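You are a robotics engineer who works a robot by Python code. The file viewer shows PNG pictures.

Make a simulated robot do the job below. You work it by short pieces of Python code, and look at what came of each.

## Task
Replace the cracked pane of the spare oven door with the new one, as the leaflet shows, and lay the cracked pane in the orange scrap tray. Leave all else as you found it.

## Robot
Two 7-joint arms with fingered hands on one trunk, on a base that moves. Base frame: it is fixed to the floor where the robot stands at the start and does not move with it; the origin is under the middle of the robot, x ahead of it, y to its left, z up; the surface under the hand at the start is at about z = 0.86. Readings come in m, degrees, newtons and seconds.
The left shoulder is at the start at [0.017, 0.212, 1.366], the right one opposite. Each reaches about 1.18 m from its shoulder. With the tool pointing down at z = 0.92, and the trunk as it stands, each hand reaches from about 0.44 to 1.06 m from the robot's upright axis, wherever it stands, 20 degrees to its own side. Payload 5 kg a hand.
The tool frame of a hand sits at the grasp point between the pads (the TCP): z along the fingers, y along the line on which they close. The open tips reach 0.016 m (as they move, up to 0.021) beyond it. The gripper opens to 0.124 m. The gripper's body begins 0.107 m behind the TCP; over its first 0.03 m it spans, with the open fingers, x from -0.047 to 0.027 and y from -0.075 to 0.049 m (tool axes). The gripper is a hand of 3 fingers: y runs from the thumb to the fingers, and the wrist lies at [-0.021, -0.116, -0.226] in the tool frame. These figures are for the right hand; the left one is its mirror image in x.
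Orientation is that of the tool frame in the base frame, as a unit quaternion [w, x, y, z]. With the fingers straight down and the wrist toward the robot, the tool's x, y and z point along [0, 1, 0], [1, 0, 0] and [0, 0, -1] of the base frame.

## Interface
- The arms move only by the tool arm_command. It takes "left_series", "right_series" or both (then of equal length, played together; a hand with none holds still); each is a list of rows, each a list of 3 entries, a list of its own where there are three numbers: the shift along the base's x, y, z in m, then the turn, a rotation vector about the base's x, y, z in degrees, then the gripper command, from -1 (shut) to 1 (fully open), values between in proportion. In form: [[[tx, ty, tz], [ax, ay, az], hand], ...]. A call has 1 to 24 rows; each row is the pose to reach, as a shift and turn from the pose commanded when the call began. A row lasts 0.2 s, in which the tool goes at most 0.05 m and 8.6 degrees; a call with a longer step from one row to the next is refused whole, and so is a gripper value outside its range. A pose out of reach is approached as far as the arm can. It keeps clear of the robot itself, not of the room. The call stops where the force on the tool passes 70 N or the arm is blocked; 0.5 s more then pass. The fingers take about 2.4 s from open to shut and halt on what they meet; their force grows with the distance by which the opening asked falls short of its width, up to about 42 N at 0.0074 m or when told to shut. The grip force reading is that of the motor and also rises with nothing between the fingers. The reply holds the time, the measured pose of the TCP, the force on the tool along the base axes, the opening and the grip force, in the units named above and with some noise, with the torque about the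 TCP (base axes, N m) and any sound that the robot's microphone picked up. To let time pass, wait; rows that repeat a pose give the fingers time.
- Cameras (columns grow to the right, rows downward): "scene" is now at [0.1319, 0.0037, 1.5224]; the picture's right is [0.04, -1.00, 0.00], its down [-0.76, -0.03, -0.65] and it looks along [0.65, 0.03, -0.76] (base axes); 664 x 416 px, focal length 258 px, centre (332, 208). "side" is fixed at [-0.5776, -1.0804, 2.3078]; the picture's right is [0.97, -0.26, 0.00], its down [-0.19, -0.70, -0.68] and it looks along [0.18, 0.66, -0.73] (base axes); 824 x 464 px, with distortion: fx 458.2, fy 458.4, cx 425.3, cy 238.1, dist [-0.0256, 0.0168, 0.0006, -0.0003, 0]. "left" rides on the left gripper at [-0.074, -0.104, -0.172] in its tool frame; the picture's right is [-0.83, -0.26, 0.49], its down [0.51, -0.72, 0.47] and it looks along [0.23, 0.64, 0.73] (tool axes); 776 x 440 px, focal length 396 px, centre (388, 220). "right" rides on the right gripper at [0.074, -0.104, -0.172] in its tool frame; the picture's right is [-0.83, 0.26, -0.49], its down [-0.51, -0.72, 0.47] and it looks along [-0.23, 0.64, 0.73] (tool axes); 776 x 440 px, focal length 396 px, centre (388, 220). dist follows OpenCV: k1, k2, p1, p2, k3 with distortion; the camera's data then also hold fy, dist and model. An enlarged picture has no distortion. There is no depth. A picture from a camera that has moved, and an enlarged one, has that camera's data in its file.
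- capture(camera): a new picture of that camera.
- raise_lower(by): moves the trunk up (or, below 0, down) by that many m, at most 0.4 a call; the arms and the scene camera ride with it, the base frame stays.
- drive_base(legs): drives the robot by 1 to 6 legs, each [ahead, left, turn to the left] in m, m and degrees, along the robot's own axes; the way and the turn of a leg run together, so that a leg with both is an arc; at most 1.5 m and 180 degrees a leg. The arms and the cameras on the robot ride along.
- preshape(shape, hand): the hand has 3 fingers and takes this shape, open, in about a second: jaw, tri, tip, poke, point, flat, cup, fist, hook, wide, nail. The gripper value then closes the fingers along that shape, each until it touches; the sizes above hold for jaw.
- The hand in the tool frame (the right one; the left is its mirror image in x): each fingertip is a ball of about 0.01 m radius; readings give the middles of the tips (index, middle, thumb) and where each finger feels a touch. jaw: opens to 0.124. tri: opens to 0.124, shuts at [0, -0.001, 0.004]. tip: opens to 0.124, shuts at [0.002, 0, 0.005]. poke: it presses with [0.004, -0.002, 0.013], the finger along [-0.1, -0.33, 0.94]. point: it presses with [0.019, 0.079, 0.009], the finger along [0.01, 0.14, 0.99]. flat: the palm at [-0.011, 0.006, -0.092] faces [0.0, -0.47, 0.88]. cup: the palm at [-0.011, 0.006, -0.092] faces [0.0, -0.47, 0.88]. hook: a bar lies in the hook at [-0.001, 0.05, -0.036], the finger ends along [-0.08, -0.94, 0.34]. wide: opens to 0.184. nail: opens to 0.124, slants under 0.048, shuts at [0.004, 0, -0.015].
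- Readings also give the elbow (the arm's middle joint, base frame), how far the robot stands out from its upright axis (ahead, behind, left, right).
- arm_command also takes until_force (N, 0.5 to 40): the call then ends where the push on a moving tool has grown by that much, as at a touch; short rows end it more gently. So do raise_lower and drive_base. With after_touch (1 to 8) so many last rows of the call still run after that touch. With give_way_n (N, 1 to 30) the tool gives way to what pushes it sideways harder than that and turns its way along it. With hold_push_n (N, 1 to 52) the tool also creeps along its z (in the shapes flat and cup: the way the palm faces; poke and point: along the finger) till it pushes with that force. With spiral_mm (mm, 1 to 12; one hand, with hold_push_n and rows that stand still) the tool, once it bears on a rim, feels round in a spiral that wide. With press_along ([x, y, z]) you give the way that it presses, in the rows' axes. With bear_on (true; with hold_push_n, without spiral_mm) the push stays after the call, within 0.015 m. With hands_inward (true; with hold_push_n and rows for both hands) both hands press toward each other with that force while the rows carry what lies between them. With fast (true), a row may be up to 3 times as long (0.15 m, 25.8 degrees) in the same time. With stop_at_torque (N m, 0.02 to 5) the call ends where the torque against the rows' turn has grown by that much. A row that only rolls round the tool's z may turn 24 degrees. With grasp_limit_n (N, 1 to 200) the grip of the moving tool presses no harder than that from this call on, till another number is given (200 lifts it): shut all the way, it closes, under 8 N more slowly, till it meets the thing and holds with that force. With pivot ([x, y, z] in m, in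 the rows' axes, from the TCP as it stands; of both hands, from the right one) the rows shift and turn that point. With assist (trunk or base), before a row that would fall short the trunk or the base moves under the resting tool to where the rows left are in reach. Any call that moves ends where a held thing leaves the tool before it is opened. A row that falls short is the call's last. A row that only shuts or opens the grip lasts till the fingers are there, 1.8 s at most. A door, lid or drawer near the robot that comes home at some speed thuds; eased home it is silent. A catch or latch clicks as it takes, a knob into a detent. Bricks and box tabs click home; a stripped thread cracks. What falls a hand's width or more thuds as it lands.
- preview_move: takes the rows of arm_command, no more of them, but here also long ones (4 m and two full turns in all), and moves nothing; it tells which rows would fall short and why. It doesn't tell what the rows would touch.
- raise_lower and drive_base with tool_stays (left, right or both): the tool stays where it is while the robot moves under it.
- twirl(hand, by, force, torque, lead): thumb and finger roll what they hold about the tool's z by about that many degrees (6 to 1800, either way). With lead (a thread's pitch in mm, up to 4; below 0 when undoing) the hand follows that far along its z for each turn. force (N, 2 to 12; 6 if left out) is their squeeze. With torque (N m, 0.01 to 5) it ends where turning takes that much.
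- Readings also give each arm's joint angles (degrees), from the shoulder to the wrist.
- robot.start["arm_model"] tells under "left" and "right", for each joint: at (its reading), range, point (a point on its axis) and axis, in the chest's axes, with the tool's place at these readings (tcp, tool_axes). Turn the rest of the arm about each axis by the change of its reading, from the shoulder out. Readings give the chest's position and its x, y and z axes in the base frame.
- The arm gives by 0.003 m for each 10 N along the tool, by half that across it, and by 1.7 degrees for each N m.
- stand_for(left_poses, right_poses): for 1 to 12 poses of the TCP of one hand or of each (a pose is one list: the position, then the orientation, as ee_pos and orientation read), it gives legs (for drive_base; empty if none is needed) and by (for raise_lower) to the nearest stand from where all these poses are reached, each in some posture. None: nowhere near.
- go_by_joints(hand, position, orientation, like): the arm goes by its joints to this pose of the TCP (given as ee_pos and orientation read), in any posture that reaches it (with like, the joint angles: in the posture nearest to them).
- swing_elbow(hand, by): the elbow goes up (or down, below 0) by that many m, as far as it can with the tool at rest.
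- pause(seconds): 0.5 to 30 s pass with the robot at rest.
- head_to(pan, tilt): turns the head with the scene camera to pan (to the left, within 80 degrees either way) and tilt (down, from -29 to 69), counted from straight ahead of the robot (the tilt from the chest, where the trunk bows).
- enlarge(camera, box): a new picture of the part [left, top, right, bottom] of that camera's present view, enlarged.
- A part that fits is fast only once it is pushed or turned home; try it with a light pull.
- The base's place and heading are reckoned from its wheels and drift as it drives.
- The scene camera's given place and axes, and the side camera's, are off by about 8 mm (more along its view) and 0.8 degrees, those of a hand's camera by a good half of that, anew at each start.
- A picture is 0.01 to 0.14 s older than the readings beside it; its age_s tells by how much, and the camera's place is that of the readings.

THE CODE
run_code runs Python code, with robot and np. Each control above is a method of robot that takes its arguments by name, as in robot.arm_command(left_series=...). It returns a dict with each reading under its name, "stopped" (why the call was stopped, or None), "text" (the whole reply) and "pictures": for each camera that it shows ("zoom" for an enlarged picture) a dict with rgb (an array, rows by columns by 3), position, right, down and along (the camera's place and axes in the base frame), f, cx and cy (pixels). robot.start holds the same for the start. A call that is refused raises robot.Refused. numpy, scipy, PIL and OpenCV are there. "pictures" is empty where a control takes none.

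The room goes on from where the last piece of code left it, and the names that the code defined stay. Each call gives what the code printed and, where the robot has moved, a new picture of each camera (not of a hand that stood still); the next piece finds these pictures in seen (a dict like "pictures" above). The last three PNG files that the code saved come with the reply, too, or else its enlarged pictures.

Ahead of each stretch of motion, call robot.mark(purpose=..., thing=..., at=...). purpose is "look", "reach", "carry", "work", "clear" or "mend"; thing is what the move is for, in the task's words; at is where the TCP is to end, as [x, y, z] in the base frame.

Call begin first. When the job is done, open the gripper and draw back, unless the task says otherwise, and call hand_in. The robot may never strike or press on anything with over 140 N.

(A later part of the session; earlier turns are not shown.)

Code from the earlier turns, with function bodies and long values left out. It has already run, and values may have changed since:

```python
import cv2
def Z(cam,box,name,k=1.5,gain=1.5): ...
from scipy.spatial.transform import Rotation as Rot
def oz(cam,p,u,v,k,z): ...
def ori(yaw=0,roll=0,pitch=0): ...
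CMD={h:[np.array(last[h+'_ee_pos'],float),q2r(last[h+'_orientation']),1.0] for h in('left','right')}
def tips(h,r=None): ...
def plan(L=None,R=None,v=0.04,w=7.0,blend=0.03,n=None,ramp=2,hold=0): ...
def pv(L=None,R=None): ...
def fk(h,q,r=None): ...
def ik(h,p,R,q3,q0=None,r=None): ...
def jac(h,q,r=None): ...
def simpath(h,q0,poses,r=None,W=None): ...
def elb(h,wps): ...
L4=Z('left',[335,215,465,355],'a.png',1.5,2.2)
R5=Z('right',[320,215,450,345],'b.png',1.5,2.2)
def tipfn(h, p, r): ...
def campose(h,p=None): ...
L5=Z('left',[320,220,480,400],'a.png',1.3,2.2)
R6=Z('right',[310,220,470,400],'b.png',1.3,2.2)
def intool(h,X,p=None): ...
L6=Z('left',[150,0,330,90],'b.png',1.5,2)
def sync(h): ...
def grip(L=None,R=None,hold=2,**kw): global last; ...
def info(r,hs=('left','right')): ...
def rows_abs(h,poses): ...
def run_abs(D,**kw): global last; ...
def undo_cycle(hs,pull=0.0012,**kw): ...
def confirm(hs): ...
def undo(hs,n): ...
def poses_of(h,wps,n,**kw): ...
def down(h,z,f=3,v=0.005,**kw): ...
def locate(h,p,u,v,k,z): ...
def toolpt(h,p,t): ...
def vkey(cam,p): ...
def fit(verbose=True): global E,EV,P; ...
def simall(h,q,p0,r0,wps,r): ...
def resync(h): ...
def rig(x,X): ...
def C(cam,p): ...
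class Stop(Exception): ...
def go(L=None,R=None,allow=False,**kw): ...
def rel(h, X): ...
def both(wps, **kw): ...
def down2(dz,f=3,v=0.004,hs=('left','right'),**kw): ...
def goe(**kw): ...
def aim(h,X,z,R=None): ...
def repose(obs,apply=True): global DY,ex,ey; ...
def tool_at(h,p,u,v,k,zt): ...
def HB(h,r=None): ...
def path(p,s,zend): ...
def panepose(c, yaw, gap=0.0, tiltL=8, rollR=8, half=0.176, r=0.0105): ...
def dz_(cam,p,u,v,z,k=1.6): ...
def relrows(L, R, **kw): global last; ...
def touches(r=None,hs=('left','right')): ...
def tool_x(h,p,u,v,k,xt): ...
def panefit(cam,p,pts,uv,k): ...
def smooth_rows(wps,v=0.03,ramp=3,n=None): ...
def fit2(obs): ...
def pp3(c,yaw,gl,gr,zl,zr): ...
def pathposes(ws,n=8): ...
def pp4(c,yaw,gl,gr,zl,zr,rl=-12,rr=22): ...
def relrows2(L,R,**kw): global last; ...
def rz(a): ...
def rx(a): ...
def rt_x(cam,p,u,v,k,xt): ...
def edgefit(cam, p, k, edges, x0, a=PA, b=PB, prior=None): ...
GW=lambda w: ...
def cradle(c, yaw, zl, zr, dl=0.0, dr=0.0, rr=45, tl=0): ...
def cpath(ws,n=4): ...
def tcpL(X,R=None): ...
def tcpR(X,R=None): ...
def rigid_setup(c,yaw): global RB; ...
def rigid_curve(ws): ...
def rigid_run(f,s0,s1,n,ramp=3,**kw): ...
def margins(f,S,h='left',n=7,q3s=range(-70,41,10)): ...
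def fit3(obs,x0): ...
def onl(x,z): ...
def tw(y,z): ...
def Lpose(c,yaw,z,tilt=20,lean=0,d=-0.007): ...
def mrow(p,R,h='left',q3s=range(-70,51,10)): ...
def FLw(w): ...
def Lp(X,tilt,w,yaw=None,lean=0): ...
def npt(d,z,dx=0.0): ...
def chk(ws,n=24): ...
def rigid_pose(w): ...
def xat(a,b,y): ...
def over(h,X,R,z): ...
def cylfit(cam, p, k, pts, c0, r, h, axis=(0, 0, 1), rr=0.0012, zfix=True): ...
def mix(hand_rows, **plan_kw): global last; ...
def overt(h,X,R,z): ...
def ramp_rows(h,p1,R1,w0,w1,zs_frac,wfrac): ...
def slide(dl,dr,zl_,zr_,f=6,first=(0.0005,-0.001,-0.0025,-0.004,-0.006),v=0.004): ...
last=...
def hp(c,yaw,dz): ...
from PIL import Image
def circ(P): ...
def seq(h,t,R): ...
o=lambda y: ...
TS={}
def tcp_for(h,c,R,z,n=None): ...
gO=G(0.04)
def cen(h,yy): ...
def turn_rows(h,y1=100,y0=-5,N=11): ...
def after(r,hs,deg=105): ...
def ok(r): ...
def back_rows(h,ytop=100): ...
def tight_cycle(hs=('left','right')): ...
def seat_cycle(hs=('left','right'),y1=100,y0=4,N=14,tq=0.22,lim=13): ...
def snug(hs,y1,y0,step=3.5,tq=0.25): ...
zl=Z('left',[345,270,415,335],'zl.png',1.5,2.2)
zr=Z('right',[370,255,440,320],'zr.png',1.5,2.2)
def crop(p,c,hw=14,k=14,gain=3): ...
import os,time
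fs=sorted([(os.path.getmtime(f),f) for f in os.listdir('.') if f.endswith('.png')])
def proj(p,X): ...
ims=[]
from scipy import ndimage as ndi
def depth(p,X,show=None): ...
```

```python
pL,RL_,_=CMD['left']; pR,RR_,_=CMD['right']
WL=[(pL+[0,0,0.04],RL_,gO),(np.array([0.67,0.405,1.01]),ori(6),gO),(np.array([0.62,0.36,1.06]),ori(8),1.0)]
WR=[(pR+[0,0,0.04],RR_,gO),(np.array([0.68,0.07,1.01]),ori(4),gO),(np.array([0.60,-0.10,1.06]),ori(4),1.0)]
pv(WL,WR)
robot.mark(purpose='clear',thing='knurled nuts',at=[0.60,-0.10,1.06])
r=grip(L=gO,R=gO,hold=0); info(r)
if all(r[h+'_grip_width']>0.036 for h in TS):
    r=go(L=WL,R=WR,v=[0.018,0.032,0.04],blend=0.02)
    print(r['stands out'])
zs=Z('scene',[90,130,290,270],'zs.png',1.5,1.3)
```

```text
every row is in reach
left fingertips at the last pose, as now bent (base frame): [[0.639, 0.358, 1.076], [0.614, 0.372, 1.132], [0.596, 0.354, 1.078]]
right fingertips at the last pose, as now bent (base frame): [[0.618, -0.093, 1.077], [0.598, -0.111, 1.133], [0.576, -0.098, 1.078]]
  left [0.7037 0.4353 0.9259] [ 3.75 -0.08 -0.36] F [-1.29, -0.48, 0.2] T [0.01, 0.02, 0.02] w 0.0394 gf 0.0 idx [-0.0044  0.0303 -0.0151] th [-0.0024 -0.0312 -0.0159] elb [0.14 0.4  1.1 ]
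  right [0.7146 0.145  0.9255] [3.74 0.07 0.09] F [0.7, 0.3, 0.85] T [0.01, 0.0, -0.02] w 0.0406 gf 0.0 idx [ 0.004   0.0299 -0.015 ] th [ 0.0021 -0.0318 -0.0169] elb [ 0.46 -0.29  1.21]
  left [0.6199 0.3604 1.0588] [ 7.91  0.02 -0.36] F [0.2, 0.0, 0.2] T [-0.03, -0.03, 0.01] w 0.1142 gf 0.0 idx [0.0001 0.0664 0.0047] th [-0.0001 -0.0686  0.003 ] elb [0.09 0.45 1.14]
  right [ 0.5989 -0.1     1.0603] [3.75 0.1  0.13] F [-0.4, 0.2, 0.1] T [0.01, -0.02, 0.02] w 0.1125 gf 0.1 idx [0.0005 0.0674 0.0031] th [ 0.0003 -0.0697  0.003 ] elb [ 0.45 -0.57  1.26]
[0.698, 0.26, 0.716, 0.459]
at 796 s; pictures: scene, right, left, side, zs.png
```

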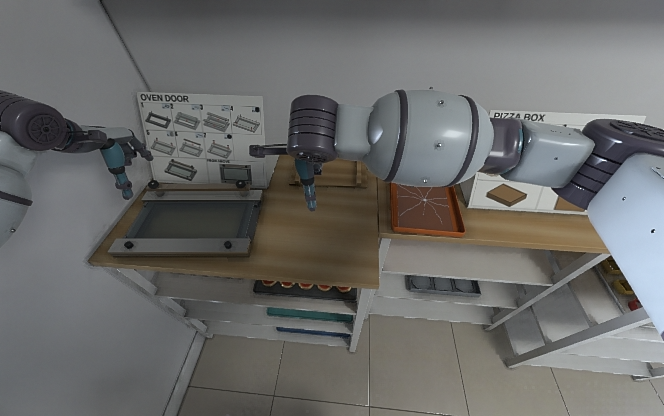

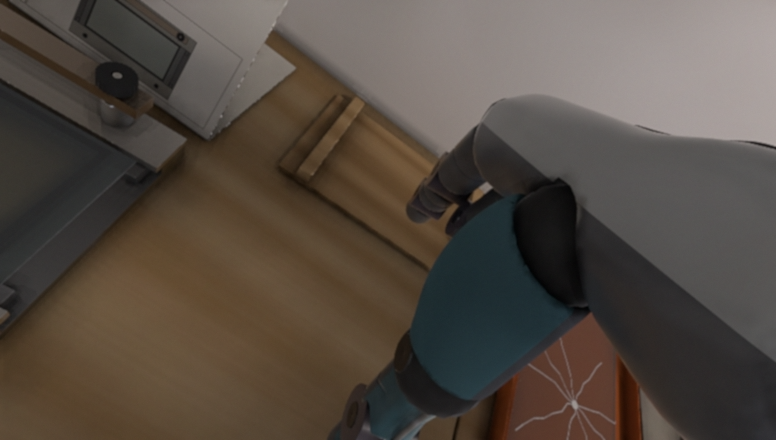

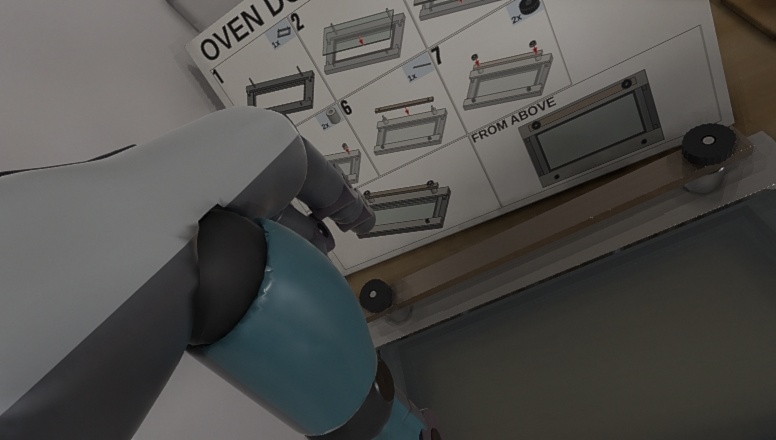

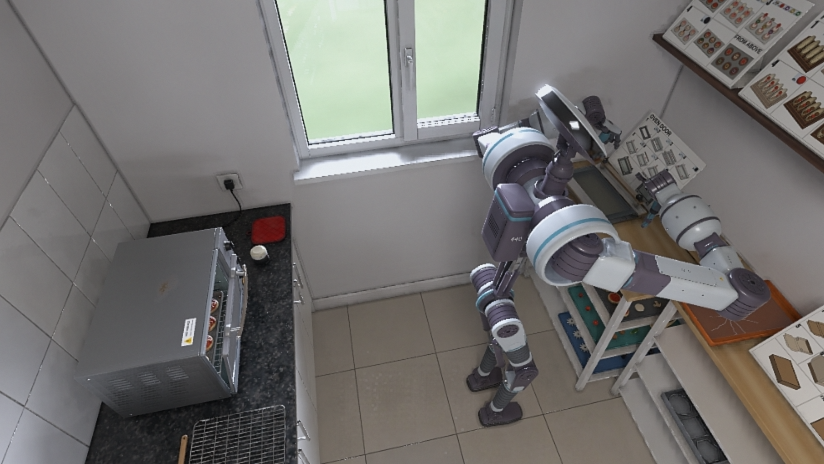

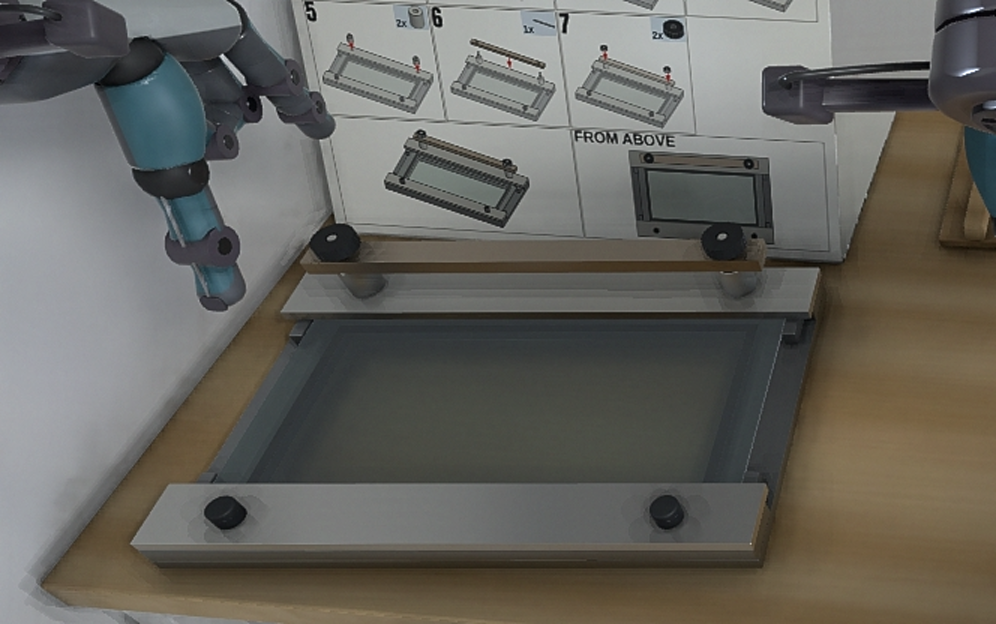

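```python
print(last['text'])
a=np.asarray(robot.start['pictures']['side']['rgb']); b=np.asarray(robot.capture(camera='side')['pictures']['side']['rgb'])
Image.fromarray(np.vstack([a,b])).save('cmp.png')
zt=Z('scene',[370,160,490,250],'zt.png',1.5,1.3)
s0=robot.start['pictures']['scene']; s1=robot.capture(camera='scene')['pictures']['scene']
Image.fromarray(cv2.resize(np.vstack([np.asarray(s0['rgb']),np.asarray(s1['rgb'])]),None,fx=1.6,fy=1.6,interpolation=cv2.INTER_CUBIC)).save('cmp2.png')
for nm,(u,v,z) in dict(capL=(226,508,0.904),capR=(666,508,0.904),nutL=(331,238,0.9424),nutR=(720,238,0.9424)).items(): print(nm,oz('scene',zs,u,v,1.5,z))
```

```text
clock: 795.7
left_ee_pos: [0.6194, 0.3598, 1.0602]
left_orientation: [0.001, 0.656, 0.755, 0.002]
left_force: [0.2, 0.0, 0.2]
left_wrist_torque: [-0.03, -0.03, 0.01]
left_grip_width: 0.1142
left_gripper_force: 0.0
left_shape: nail
left_fingertips: [[0.0001, 0.0664, 0.0047], [0.0128, -0.004, -0.0567], [-0.0001, -0.0686, 0.003]]
left_joint angles: [18.9, 60.1, 3.5, 108.6, 50.4, -76.6, 22.6]
left_elbow: [0.0918, 0.4466, 1.1412]
right_ee_pos: [0.6003, -0.1, 1.0625]
right_orientation: [-0.001, 0.683, 0.73, -0.001]
right_force: [-0.4, 0.2, 0.1]
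right_wrist_torque: [0.01, -0.02, 0.02]
right_grip_width: 0.1125
right_gripper_force: 0.1
right_shape: nail
right_fingertips: [[0.0005, 0.0674, 0.0031], [-0.0129, -0.0041, -0.0572], [0.0003, -0.0697, 0.003]]
right_joint angles: [85.5, 25.7, -85.4, 116.3, 41.0, -90.8, 84.1]
right_elbow: [0.4475, -0.5691, 1.2608]
left joints allow a turn about the tool's z of: [190.0, -140.0]
right joints allow a turn about the tool's z of: [90.0, -240.0]
trunk travel left (down, up): [-0.552, 0.011]
robot x, y, heading: [0.0033, -0.1825, -0.0]
stands out: [0.698, 0.26, 0.716, 0.459]
chest position: [-0.0052, -0.1798, 1.3726]
chest axes: [[0.9859, -0.0023, -0.1673], [0.0024, 1.0, 0.0], [0.1673, -0.0004, 0.9859]]
head pan, tilt: [2.5, 49.5]
stops so far: 1
capL [0.4996 0.4154 0.904 ]
capR [0.5111 0.1388 0.904 ]
nutL [0.7015 0.4293 0.9424]
nutR [0.7124 0.1501 0.9424]
at 796 s; pictures: cmp.png, zt.png, cmp2.png
```

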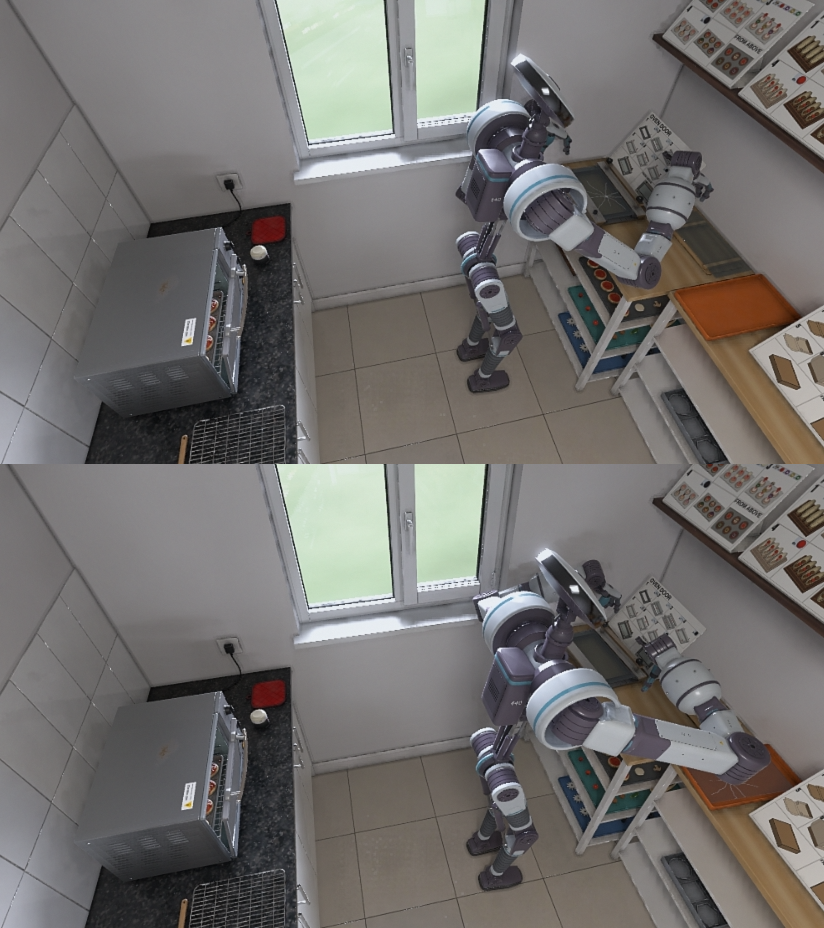

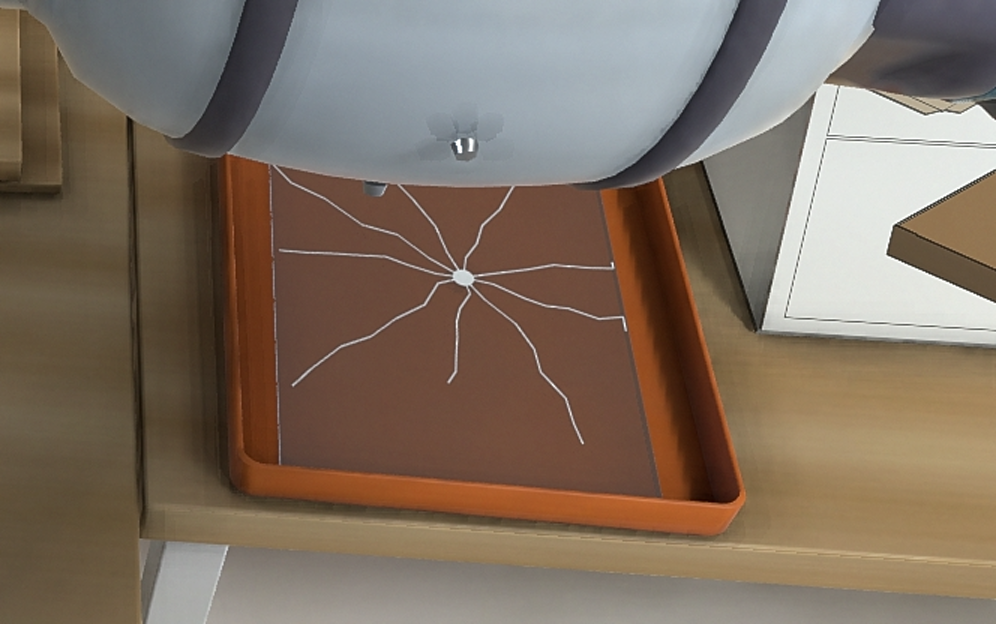

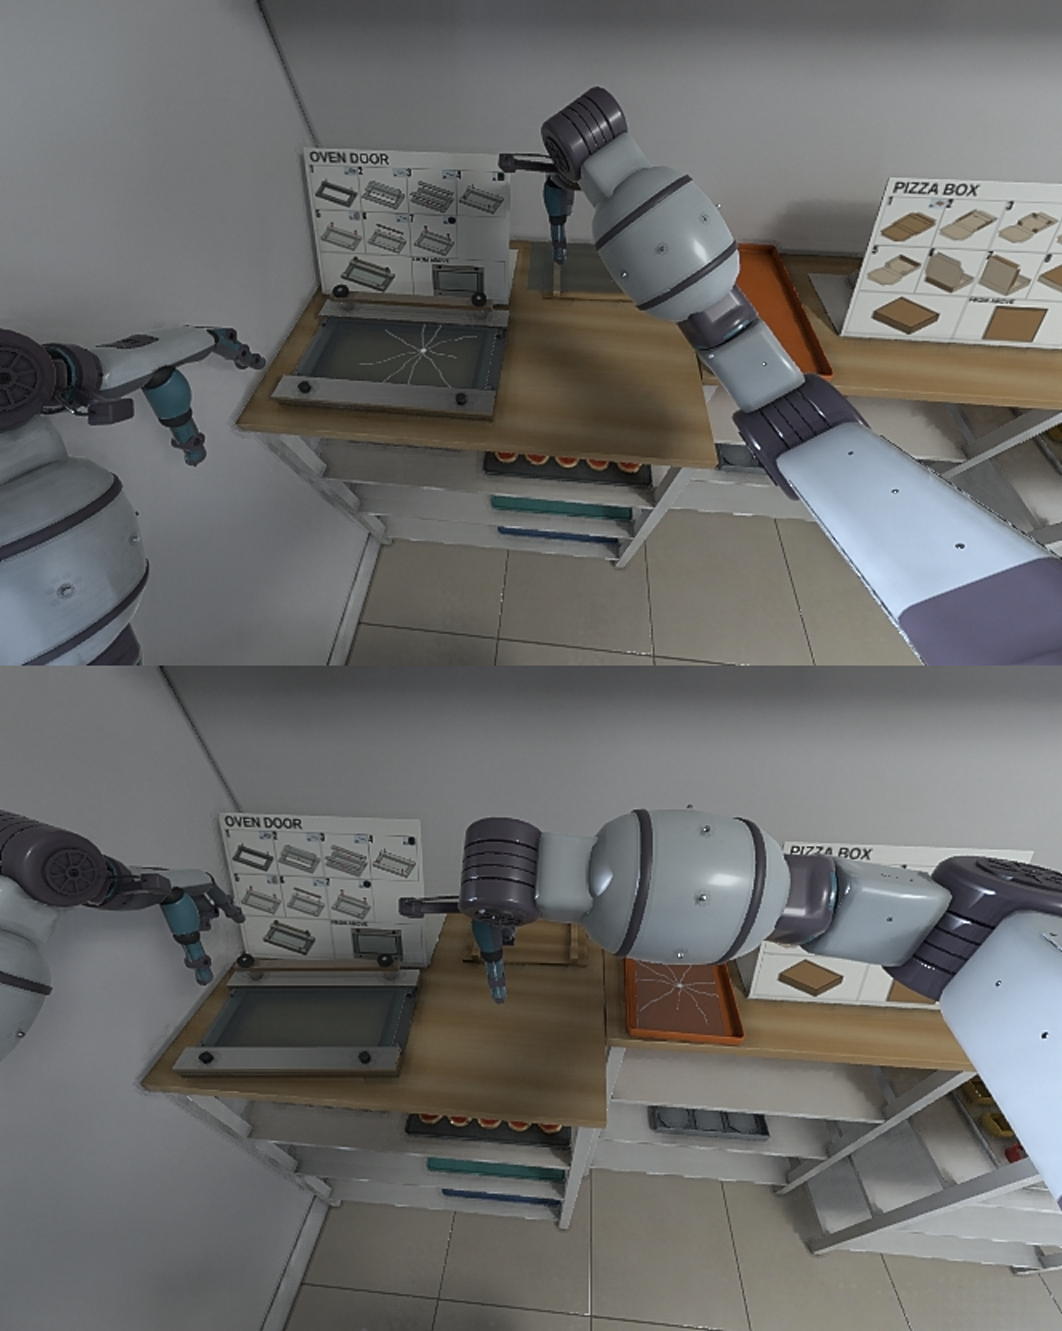

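Request:
hand_in()

```text
Handed in.
```

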